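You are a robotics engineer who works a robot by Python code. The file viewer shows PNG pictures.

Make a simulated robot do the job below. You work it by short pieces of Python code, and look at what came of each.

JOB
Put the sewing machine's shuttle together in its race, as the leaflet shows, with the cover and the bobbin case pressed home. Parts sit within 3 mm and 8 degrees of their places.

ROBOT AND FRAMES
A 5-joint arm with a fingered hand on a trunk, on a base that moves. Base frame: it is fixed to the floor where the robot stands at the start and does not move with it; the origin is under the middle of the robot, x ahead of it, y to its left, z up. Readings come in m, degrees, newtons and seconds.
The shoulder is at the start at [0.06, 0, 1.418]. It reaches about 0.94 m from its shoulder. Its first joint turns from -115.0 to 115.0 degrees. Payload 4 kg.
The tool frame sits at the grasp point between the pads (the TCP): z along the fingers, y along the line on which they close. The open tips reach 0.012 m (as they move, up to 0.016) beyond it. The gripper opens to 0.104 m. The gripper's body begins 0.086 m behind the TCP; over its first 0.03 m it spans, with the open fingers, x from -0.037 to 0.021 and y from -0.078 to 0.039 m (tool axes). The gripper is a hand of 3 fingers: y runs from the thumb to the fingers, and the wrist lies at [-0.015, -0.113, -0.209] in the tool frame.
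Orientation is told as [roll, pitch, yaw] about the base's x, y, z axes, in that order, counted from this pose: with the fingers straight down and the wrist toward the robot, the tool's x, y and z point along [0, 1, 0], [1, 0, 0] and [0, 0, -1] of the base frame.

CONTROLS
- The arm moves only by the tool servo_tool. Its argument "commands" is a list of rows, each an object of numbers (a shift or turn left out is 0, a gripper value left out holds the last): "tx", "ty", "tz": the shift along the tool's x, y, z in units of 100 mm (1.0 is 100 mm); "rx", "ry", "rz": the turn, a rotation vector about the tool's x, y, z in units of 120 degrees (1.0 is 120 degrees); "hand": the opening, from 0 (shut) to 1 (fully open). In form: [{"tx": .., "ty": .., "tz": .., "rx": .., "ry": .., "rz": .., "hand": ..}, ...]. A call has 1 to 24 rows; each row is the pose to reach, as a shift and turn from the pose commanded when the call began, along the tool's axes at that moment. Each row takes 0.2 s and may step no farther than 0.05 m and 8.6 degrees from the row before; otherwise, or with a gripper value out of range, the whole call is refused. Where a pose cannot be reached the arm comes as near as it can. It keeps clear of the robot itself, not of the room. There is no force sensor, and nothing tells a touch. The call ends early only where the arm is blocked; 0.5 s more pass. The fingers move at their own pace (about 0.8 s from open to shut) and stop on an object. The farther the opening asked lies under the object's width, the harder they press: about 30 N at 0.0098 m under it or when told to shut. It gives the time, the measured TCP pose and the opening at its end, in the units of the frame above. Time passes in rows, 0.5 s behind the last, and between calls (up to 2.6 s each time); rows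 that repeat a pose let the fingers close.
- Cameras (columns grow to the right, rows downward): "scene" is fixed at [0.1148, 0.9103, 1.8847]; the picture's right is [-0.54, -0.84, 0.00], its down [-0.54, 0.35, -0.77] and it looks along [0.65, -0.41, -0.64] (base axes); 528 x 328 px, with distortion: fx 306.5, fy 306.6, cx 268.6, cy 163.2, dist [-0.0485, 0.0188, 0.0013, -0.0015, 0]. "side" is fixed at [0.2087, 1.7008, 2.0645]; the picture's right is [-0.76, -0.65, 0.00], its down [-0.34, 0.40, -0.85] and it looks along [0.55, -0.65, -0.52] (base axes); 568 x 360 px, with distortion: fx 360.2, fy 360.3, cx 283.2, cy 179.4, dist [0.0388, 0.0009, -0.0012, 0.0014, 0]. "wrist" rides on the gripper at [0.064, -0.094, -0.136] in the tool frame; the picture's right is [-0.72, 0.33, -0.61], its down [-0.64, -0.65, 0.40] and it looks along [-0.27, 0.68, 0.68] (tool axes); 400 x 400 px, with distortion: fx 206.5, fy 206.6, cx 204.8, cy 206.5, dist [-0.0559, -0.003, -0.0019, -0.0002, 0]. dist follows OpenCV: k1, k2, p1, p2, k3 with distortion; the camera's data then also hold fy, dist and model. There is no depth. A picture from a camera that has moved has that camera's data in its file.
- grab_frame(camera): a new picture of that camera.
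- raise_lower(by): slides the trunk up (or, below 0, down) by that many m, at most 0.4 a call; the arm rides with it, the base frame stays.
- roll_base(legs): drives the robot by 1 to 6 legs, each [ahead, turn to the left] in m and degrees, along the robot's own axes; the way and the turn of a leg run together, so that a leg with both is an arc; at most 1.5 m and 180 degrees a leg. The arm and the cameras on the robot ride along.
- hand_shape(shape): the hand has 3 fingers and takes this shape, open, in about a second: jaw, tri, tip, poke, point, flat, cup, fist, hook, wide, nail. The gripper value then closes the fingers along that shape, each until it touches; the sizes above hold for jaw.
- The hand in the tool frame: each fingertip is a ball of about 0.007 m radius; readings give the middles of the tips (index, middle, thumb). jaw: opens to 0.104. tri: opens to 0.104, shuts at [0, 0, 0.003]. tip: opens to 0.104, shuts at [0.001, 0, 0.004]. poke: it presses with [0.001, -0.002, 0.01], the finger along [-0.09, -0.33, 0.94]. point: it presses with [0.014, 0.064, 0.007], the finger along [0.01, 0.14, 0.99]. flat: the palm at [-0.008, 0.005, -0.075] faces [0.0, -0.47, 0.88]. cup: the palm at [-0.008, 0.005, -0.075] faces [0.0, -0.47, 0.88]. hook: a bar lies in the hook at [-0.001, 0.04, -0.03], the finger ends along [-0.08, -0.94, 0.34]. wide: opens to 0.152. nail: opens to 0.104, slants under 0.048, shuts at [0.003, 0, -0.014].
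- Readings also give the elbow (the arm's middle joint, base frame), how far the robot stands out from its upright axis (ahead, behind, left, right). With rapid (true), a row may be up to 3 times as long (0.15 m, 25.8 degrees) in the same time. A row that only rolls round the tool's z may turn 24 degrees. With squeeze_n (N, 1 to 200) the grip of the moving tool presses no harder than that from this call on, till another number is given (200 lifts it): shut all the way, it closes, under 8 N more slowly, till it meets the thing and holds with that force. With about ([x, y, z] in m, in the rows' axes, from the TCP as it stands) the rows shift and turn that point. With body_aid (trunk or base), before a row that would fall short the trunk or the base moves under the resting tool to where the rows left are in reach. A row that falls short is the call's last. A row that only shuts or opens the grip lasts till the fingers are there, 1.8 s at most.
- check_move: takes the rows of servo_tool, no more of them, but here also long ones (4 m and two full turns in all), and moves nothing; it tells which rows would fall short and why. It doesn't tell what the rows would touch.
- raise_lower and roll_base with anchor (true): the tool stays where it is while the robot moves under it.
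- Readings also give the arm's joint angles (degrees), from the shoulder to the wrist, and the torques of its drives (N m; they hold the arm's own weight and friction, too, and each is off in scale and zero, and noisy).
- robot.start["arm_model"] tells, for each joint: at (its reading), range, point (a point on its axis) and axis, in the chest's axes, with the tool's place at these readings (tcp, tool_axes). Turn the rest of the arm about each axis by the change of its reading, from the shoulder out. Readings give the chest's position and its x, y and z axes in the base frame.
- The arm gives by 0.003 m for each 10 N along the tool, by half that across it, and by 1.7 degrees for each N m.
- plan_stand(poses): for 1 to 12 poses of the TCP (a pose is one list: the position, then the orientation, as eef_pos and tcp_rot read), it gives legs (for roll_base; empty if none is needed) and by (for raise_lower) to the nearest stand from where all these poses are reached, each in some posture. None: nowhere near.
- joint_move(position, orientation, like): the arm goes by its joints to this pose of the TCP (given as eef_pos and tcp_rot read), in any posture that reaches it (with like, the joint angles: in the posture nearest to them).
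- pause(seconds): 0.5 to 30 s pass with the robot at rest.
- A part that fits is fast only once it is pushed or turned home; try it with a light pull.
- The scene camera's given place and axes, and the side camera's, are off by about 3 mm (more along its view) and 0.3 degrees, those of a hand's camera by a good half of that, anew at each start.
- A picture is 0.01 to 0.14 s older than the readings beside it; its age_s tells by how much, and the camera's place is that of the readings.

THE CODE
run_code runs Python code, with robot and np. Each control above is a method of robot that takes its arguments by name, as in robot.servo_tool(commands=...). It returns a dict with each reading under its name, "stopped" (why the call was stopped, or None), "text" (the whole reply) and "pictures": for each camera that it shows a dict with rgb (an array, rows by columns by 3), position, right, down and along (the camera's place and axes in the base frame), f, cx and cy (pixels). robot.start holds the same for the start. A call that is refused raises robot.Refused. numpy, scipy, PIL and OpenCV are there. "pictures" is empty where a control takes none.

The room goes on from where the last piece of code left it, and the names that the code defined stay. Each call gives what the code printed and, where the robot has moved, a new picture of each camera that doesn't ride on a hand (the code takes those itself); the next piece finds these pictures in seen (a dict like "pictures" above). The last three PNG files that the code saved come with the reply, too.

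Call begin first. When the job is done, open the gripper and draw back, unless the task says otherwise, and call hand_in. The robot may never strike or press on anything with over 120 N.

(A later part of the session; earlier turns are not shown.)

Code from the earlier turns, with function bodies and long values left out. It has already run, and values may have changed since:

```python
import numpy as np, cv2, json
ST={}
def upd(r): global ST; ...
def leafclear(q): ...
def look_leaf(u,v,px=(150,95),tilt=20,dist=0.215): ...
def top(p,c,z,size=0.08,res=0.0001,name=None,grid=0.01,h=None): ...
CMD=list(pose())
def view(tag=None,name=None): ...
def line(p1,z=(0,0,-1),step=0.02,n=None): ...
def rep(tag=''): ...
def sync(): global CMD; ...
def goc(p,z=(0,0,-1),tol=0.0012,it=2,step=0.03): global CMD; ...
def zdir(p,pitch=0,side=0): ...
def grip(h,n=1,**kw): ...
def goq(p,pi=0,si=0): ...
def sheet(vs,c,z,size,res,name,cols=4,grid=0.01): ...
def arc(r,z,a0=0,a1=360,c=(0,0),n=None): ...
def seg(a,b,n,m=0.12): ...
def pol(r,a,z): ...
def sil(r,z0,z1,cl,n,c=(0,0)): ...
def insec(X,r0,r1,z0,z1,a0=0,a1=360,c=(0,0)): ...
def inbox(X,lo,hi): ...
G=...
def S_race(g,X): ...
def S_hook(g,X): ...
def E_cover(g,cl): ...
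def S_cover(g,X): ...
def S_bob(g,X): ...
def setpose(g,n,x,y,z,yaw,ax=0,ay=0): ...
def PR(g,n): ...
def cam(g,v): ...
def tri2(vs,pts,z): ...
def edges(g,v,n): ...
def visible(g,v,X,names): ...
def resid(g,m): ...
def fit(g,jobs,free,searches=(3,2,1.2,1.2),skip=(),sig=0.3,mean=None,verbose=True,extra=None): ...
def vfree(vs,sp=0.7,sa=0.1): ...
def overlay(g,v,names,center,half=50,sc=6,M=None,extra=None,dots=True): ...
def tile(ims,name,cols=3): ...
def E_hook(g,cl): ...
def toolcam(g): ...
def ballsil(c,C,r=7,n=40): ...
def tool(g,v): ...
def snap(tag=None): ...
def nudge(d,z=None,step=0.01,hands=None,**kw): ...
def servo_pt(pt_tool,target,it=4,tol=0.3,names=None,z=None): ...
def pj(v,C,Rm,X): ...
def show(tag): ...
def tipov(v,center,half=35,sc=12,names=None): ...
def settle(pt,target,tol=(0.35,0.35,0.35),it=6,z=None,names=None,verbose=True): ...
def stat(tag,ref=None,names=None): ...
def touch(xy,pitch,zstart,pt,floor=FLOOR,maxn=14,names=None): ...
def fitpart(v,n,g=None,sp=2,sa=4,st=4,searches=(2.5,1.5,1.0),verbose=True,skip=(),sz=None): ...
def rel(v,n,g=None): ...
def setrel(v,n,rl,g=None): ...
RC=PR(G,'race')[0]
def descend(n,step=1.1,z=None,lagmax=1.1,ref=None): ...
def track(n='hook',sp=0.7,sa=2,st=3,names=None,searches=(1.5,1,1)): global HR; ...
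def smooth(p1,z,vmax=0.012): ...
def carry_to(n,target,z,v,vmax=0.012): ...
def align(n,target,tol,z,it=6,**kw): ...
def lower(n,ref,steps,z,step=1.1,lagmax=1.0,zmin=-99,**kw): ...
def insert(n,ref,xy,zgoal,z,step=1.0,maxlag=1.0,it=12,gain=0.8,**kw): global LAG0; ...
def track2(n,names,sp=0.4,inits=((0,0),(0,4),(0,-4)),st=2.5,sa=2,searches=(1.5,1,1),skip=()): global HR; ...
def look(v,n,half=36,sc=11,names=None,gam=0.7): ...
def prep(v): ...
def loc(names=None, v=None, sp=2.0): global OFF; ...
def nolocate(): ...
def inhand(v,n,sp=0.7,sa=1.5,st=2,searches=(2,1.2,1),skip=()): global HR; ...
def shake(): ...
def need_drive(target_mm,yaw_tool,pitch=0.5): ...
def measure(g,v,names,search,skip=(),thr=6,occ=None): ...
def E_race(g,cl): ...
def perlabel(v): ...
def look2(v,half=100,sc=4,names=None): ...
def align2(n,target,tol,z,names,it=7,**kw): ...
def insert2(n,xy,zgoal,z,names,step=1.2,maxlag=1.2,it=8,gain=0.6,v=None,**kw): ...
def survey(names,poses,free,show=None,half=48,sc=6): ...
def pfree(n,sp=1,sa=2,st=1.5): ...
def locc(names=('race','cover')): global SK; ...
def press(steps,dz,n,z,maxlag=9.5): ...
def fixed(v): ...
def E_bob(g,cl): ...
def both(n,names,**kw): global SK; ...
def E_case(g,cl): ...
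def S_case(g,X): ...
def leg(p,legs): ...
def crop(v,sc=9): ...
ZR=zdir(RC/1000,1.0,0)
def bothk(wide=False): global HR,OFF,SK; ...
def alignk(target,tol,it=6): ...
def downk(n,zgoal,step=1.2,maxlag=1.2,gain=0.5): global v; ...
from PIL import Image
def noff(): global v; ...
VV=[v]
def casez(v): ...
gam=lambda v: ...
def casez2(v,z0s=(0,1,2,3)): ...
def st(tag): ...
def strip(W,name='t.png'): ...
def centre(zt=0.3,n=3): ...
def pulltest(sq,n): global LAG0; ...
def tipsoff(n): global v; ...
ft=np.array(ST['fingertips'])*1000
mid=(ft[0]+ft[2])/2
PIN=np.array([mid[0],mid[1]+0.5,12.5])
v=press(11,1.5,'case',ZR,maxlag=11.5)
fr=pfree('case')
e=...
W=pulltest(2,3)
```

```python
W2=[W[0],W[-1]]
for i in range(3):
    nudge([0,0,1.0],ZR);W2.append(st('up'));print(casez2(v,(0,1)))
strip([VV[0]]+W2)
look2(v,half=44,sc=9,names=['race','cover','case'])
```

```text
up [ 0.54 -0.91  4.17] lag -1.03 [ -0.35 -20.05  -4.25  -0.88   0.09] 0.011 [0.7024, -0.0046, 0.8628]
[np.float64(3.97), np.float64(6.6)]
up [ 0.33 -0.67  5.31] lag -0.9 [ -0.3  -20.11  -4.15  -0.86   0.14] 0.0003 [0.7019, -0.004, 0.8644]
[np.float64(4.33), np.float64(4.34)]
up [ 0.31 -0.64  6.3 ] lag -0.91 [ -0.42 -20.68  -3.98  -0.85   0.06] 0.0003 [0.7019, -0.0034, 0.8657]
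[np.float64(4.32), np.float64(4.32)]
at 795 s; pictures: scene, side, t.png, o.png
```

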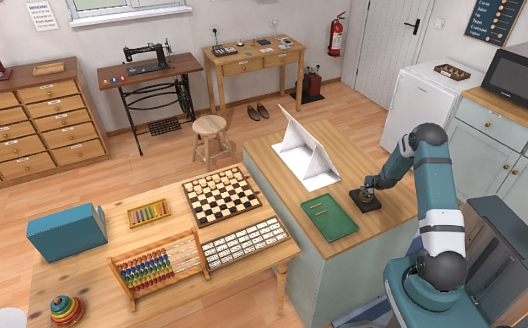

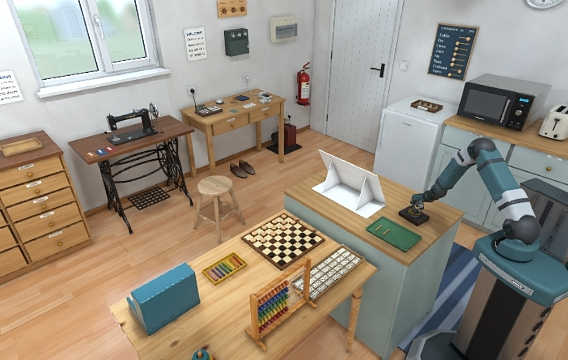

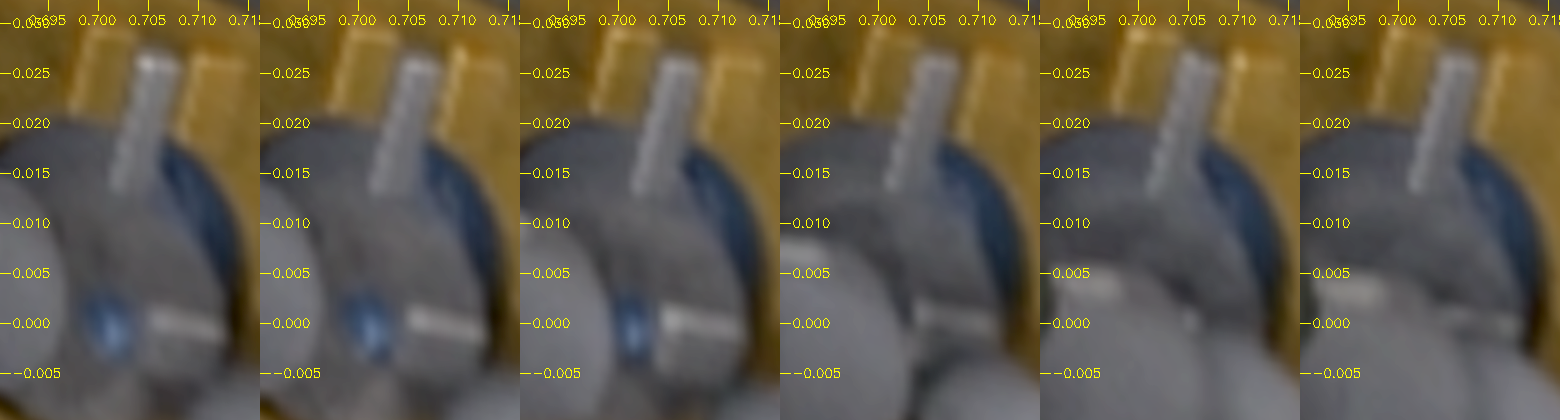

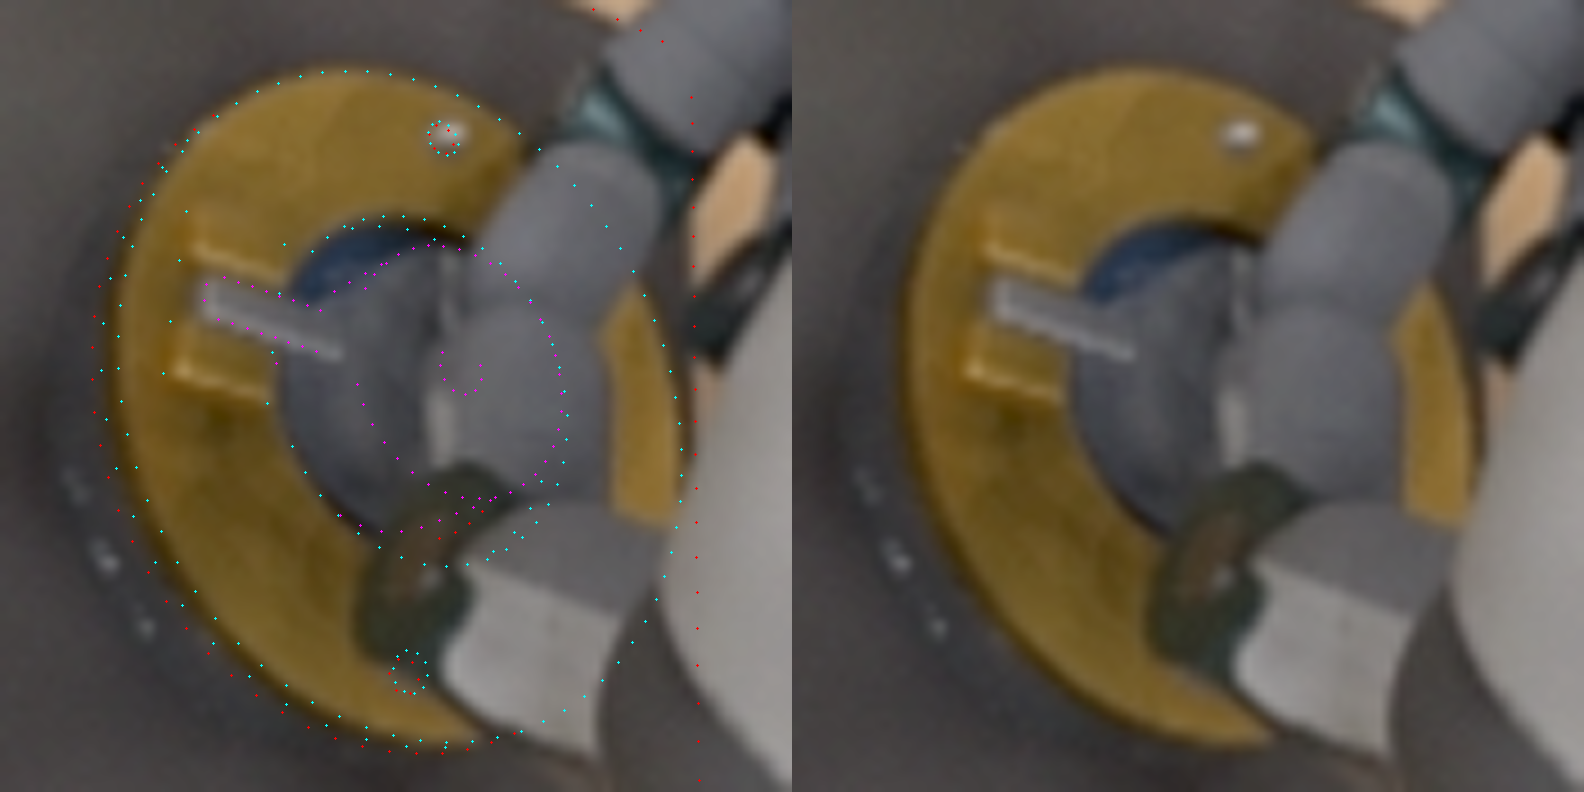

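```python
nudge([0,0,8],ZR,step=0.003);nudge([0,0,28],ZR,step=0.008)
upd(robot.hand_shape(shape='tip'));grip(0.02,6,squeeze_n=40);upd(robot.pause(seconds=1.0))
ft=np.array(ST['fingertips'])*1000;print(ft,ST['opening'])
mid=(ft[0]+ft[2])/2;PIN=np.array([mid[0],mid[1]+0.5,12.5])
for zt in (12,7,4,3):
    e=tipsoff('case');print(np.round(e,2))
    nudge(0.9*(np.array([-0.9,0.6,zt])-e),ZR,step=0.004)
e=tipsoff('case');print(np.round(e,2),v['tq'])
base=v['tq'].copy();LAG0=v['T'][0][2]-CMD[0][2]*1000
v=press(10,1.5,'case',ZR,maxlag=9)
upd(robot.pause(seconds=1.0))
print(np.array(ST['fingertips'])*1000)
look2(v,half=50,sc=8,names=['race','cover','case']);Image.open('o.png').save('p.png')
nudge([0,0,14],ZR,step=0.003);nudge([0,0,20],ZR,step=0.008)
fr=pfree('case');fr.update({'cover.tx':1,'cover.ty':1,'cover.a':1})
vs=survey(['race','cover','case'],[((25,-50,34),0,0),((-65,-20,28),12,0),((-20,-45,32),0,-12)],fr,half=44,sc=7)
print('case-cover',np.round(PR(G,'case')[0]-PR(G,'cover')[0],2))
```

```text
[[  0.9   8.2   3.9]
 [ -9.   -4.1 -49. ]
 [  0.   -8.8   3.4]] 0.002
[-1.67 -2.74 21.38]
[-0.44  0.94 13.27]
[-1.09  0.25  7.95]
[-0.57  1.08  5.1 ]
[-1.35  0.09  2.46] [ -0.55 -20.18  -4.24  -0.97   0.06]
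tips [-0.68 -1.17  9.76] lag 0.9 ~N 3 dtq [ 0.32  1.17  1.52  0.67 -0.04] case z 7.87 open 0.0022 pitch -1.2
tips [-0.17 -1.4   9.59] lag 2.22 ~N 7 dtq [ 0.21  4.33  2.2   1.09 -0.03] case z 8.01 open 0.0022 pitch -1.3
tips [ 0.04 -1.24  9.94] lag 4.07 ~N 14 dtq [-0.24  5.48  3.01  1.69 -0.17] case z 7.91 open 0.0001 pitch -1.4
tips [ 0.22 -1.35  9.56] lag 5.18 ~N 17 dtq [-0.25  7.82  3.79  2.14 -0.12] case z 7.76 open 0.0026 pitch -1.6
tips [ 0.15 -1.41  9.55] lag 6.68 ~N 22 dtq [-0.18  8.48  3.73  2.14 -0.2 ] case z 7.9 open 0.0025 pitch -1.6
tips [ 0.59 -1.71  9.64] lag 8.26 ~N 28 dtq [-0.28 10.72  4.95  2.78 -0.22] case z 7.73 open 0.0001 pitch -1.8
tips [ 0.78 -2.07  9.06] lag 9.19 ~N 31 dtq [-2.3  12.25  4.23  2.57 -0.03] case z 7.82 open 0.0035 pitch -1.7
[[  1.3   7.2   4.1]
 [ -9.   -4.1 -49. ]
 [  0.   -8.8   3.4]]
n 727 med|r| 0.091
case.x=700.59±0.05, case.y=0.21±0.07, case.z=865.84±0.12, case.a=75.60±0.22, case.tx=0.76±0.31, case.ty=0.23±0.38, cover.tx=0.05±0.13, cover.ty=0.00±0.13, cover.a=76.29±0.25
cover to race [ 0.4  -1.    2.84] dyaw 0.45 tilt 0.05 0.0
case to race [ 0.47 -1.09  8.02] dyaw -0.24 tilt 0.76 0.23
case-cover [ 0.07 -0.09  5.18]
at 820 s; pictures: scene, side, p.png, o.png
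```

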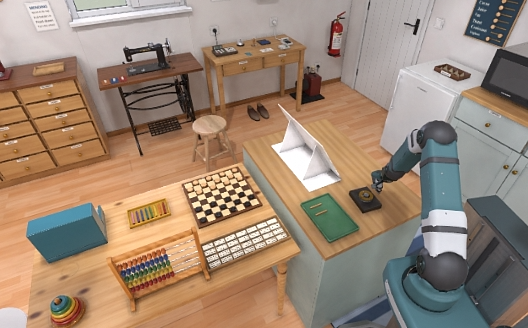

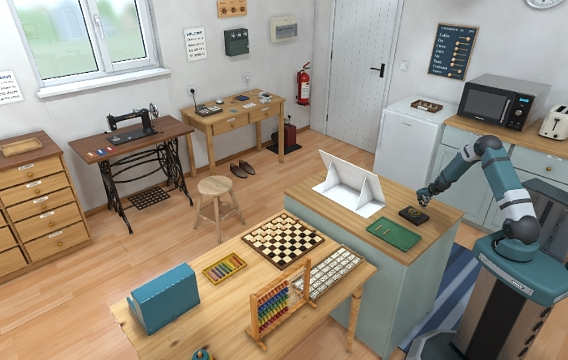

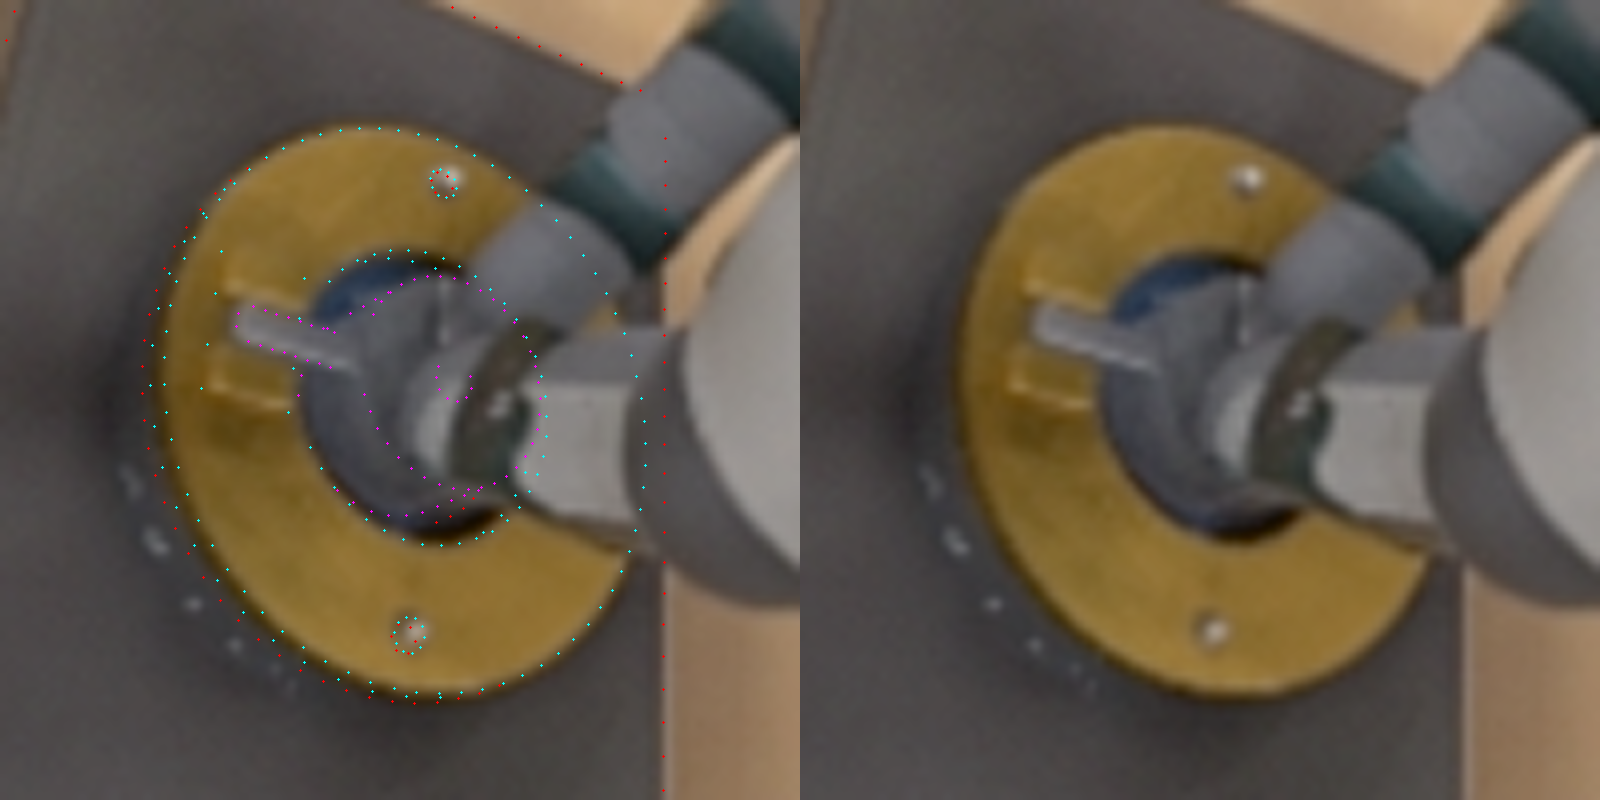

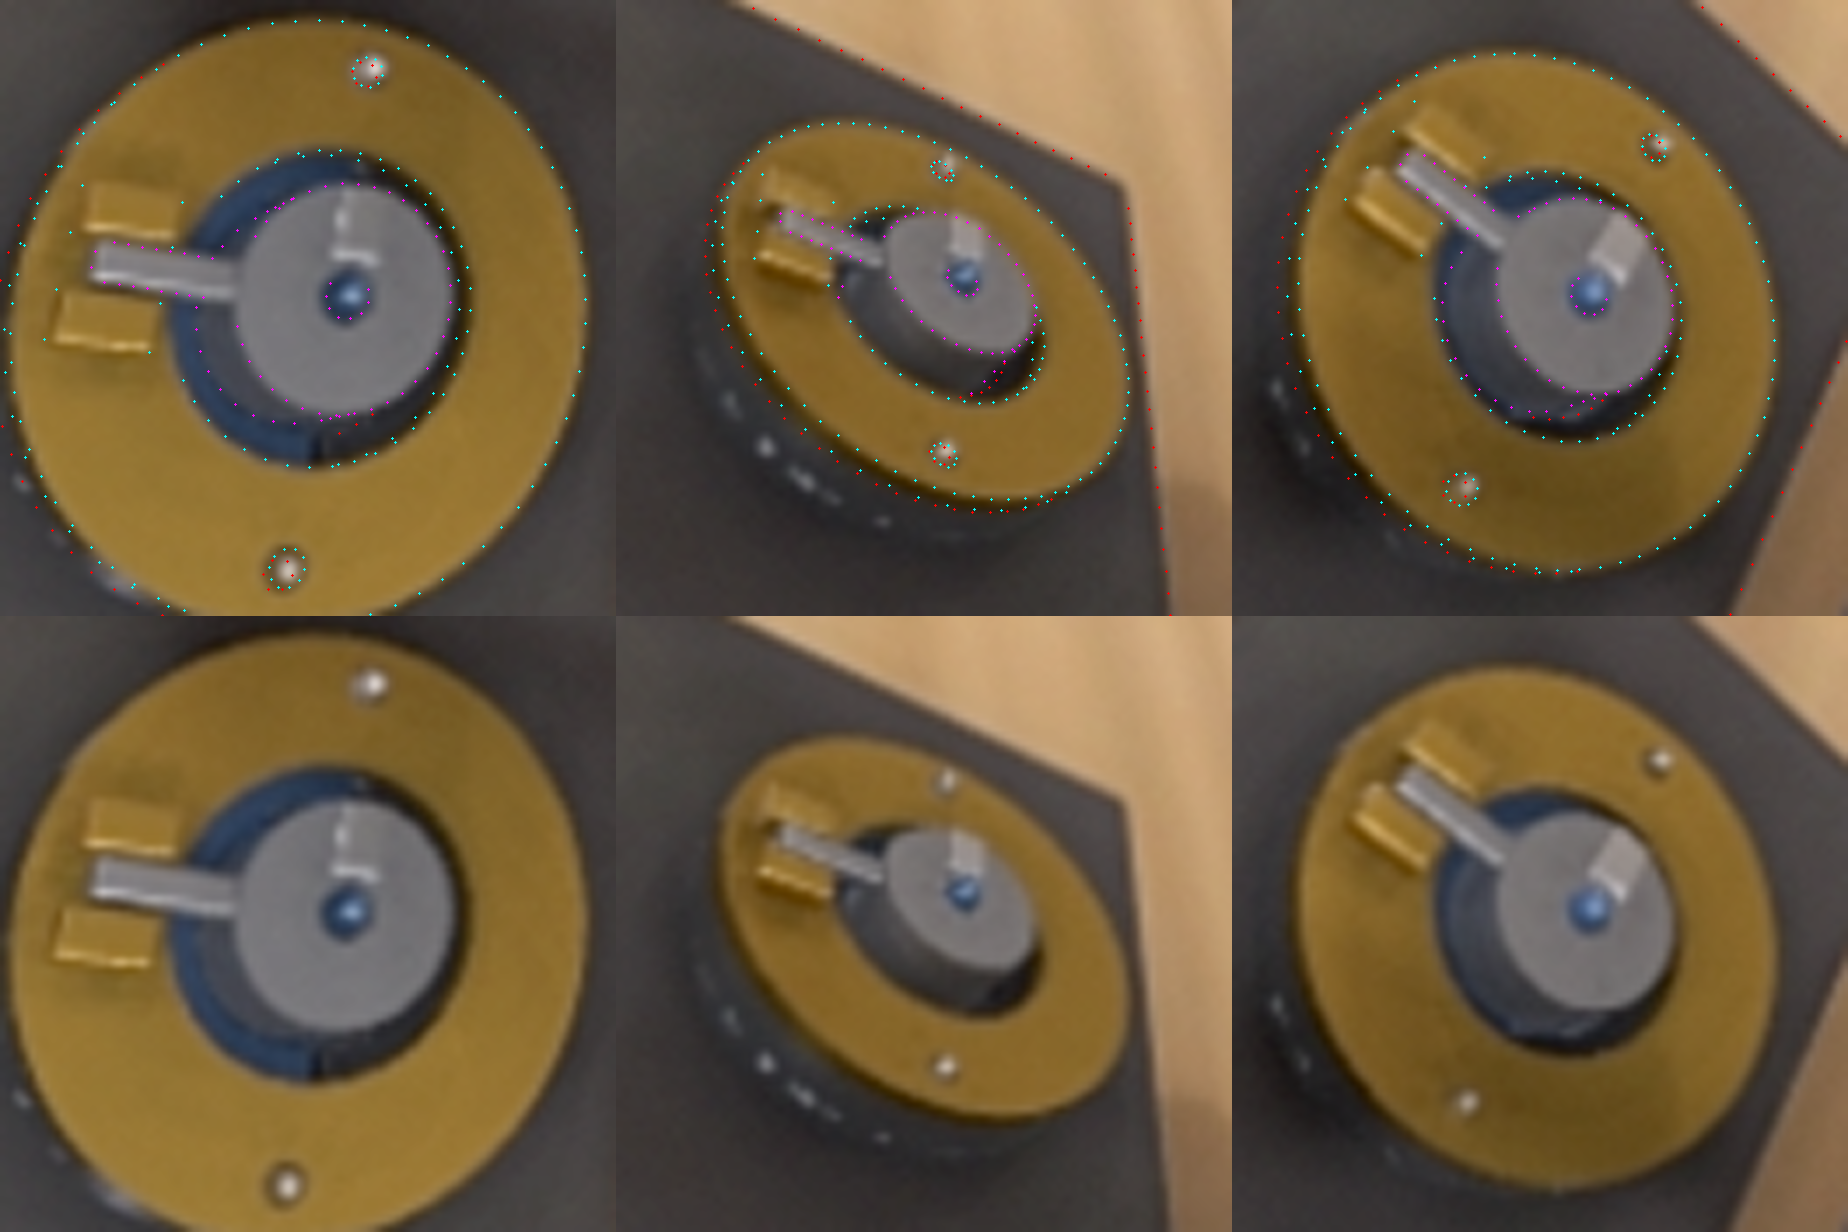

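```python
nudge([0,0,60],None,step=0.015)
goq((0.66,0.03,1.02),1.0,0)
upd(robot.hand_shape(shape='jaw'));grip(1.0,5,squeeze_n=200);upd(robot.pause(seconds=1.0))
print(ST['eef_pos'],ST['opening'],ST['stopped'],ST['joint angles'])
r=robot.grab_frame(camera='wrist');im=r['pictures']['wrist']['rgb']
Image.fromarray(im).resize((1200,1200),Image.BICUBIC).save('w.png')
s0=robot.start['pictures']['scene']['rgb'];s1=robot.grab_frame(camera='scene')['pictures']['scene']['rgb']
Image.fromarray(np.hstack([s0[90:270,230:430],s1[90:270,230:430]])).resize((1600,720),Image.BICUBIC).save('c.png')
```

```text
[0.6605, 0.0313, 1.0213] 0.0971 None [102.2, 22.8, 0.0, 121.8, 0.0, -2.9, 0.3]
at 829 s; pictures: scene, side, w.png, c.png
```

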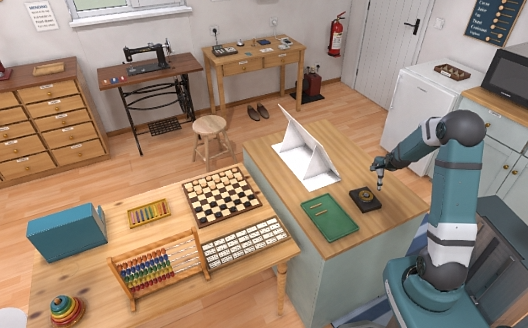

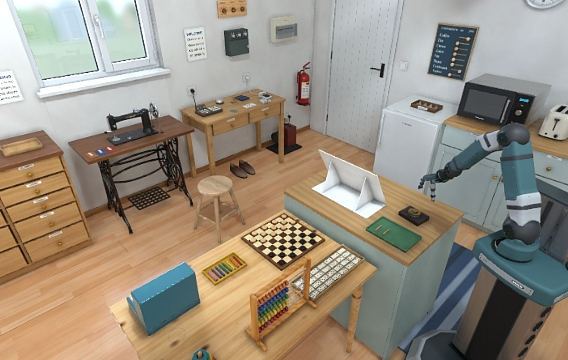

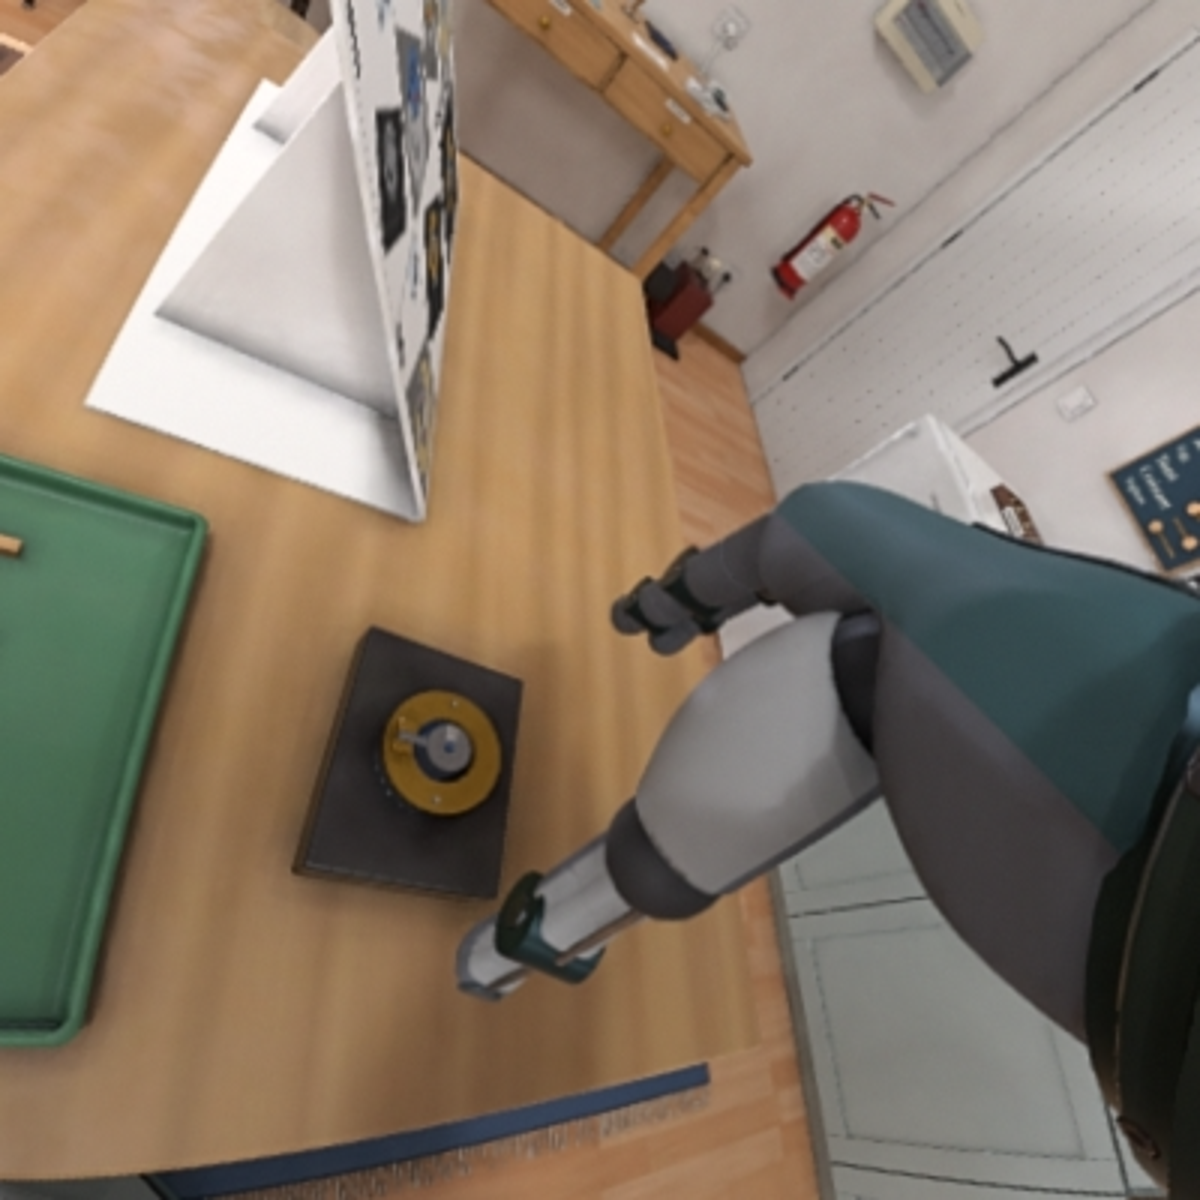

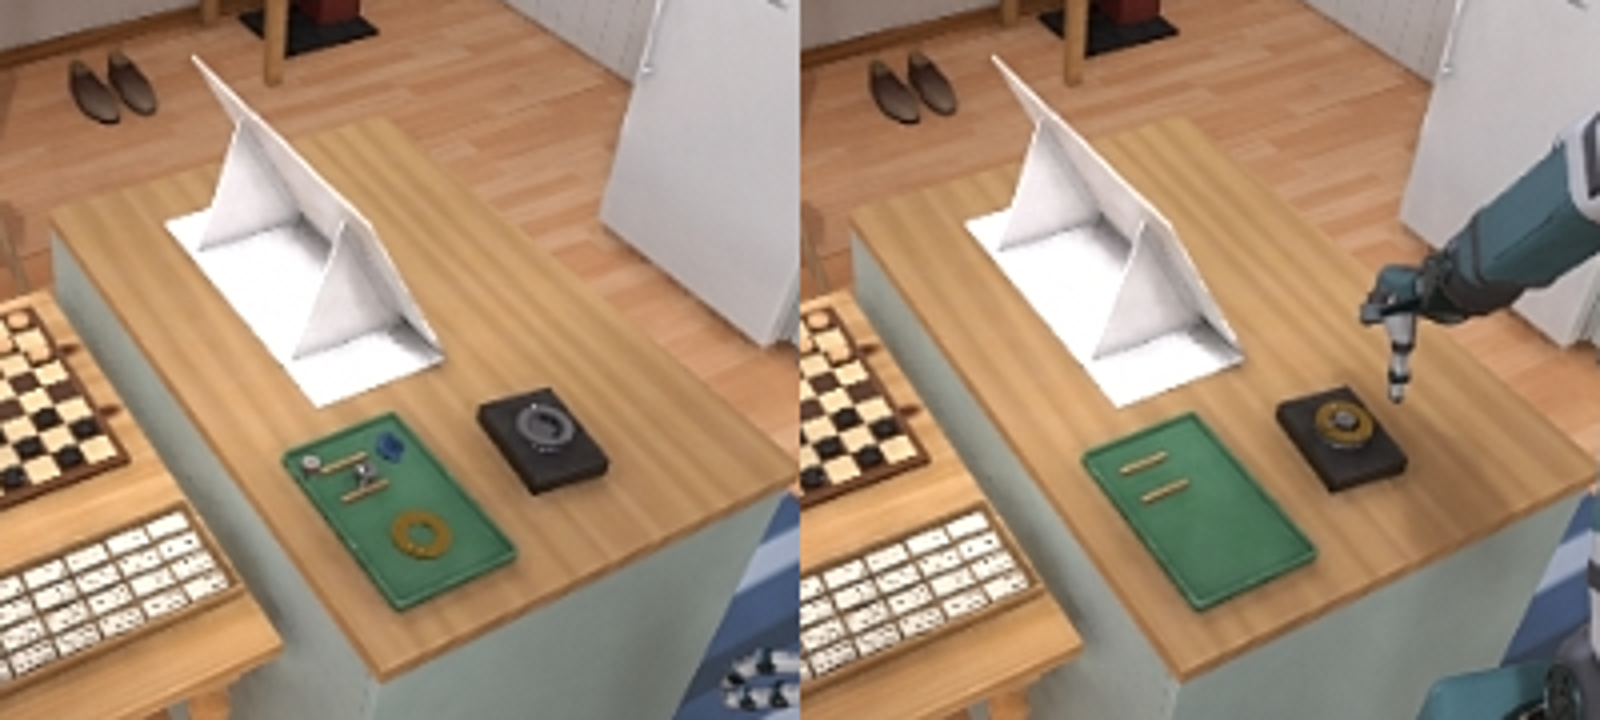

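Request:
hand_in()

```text
Handed in.
```

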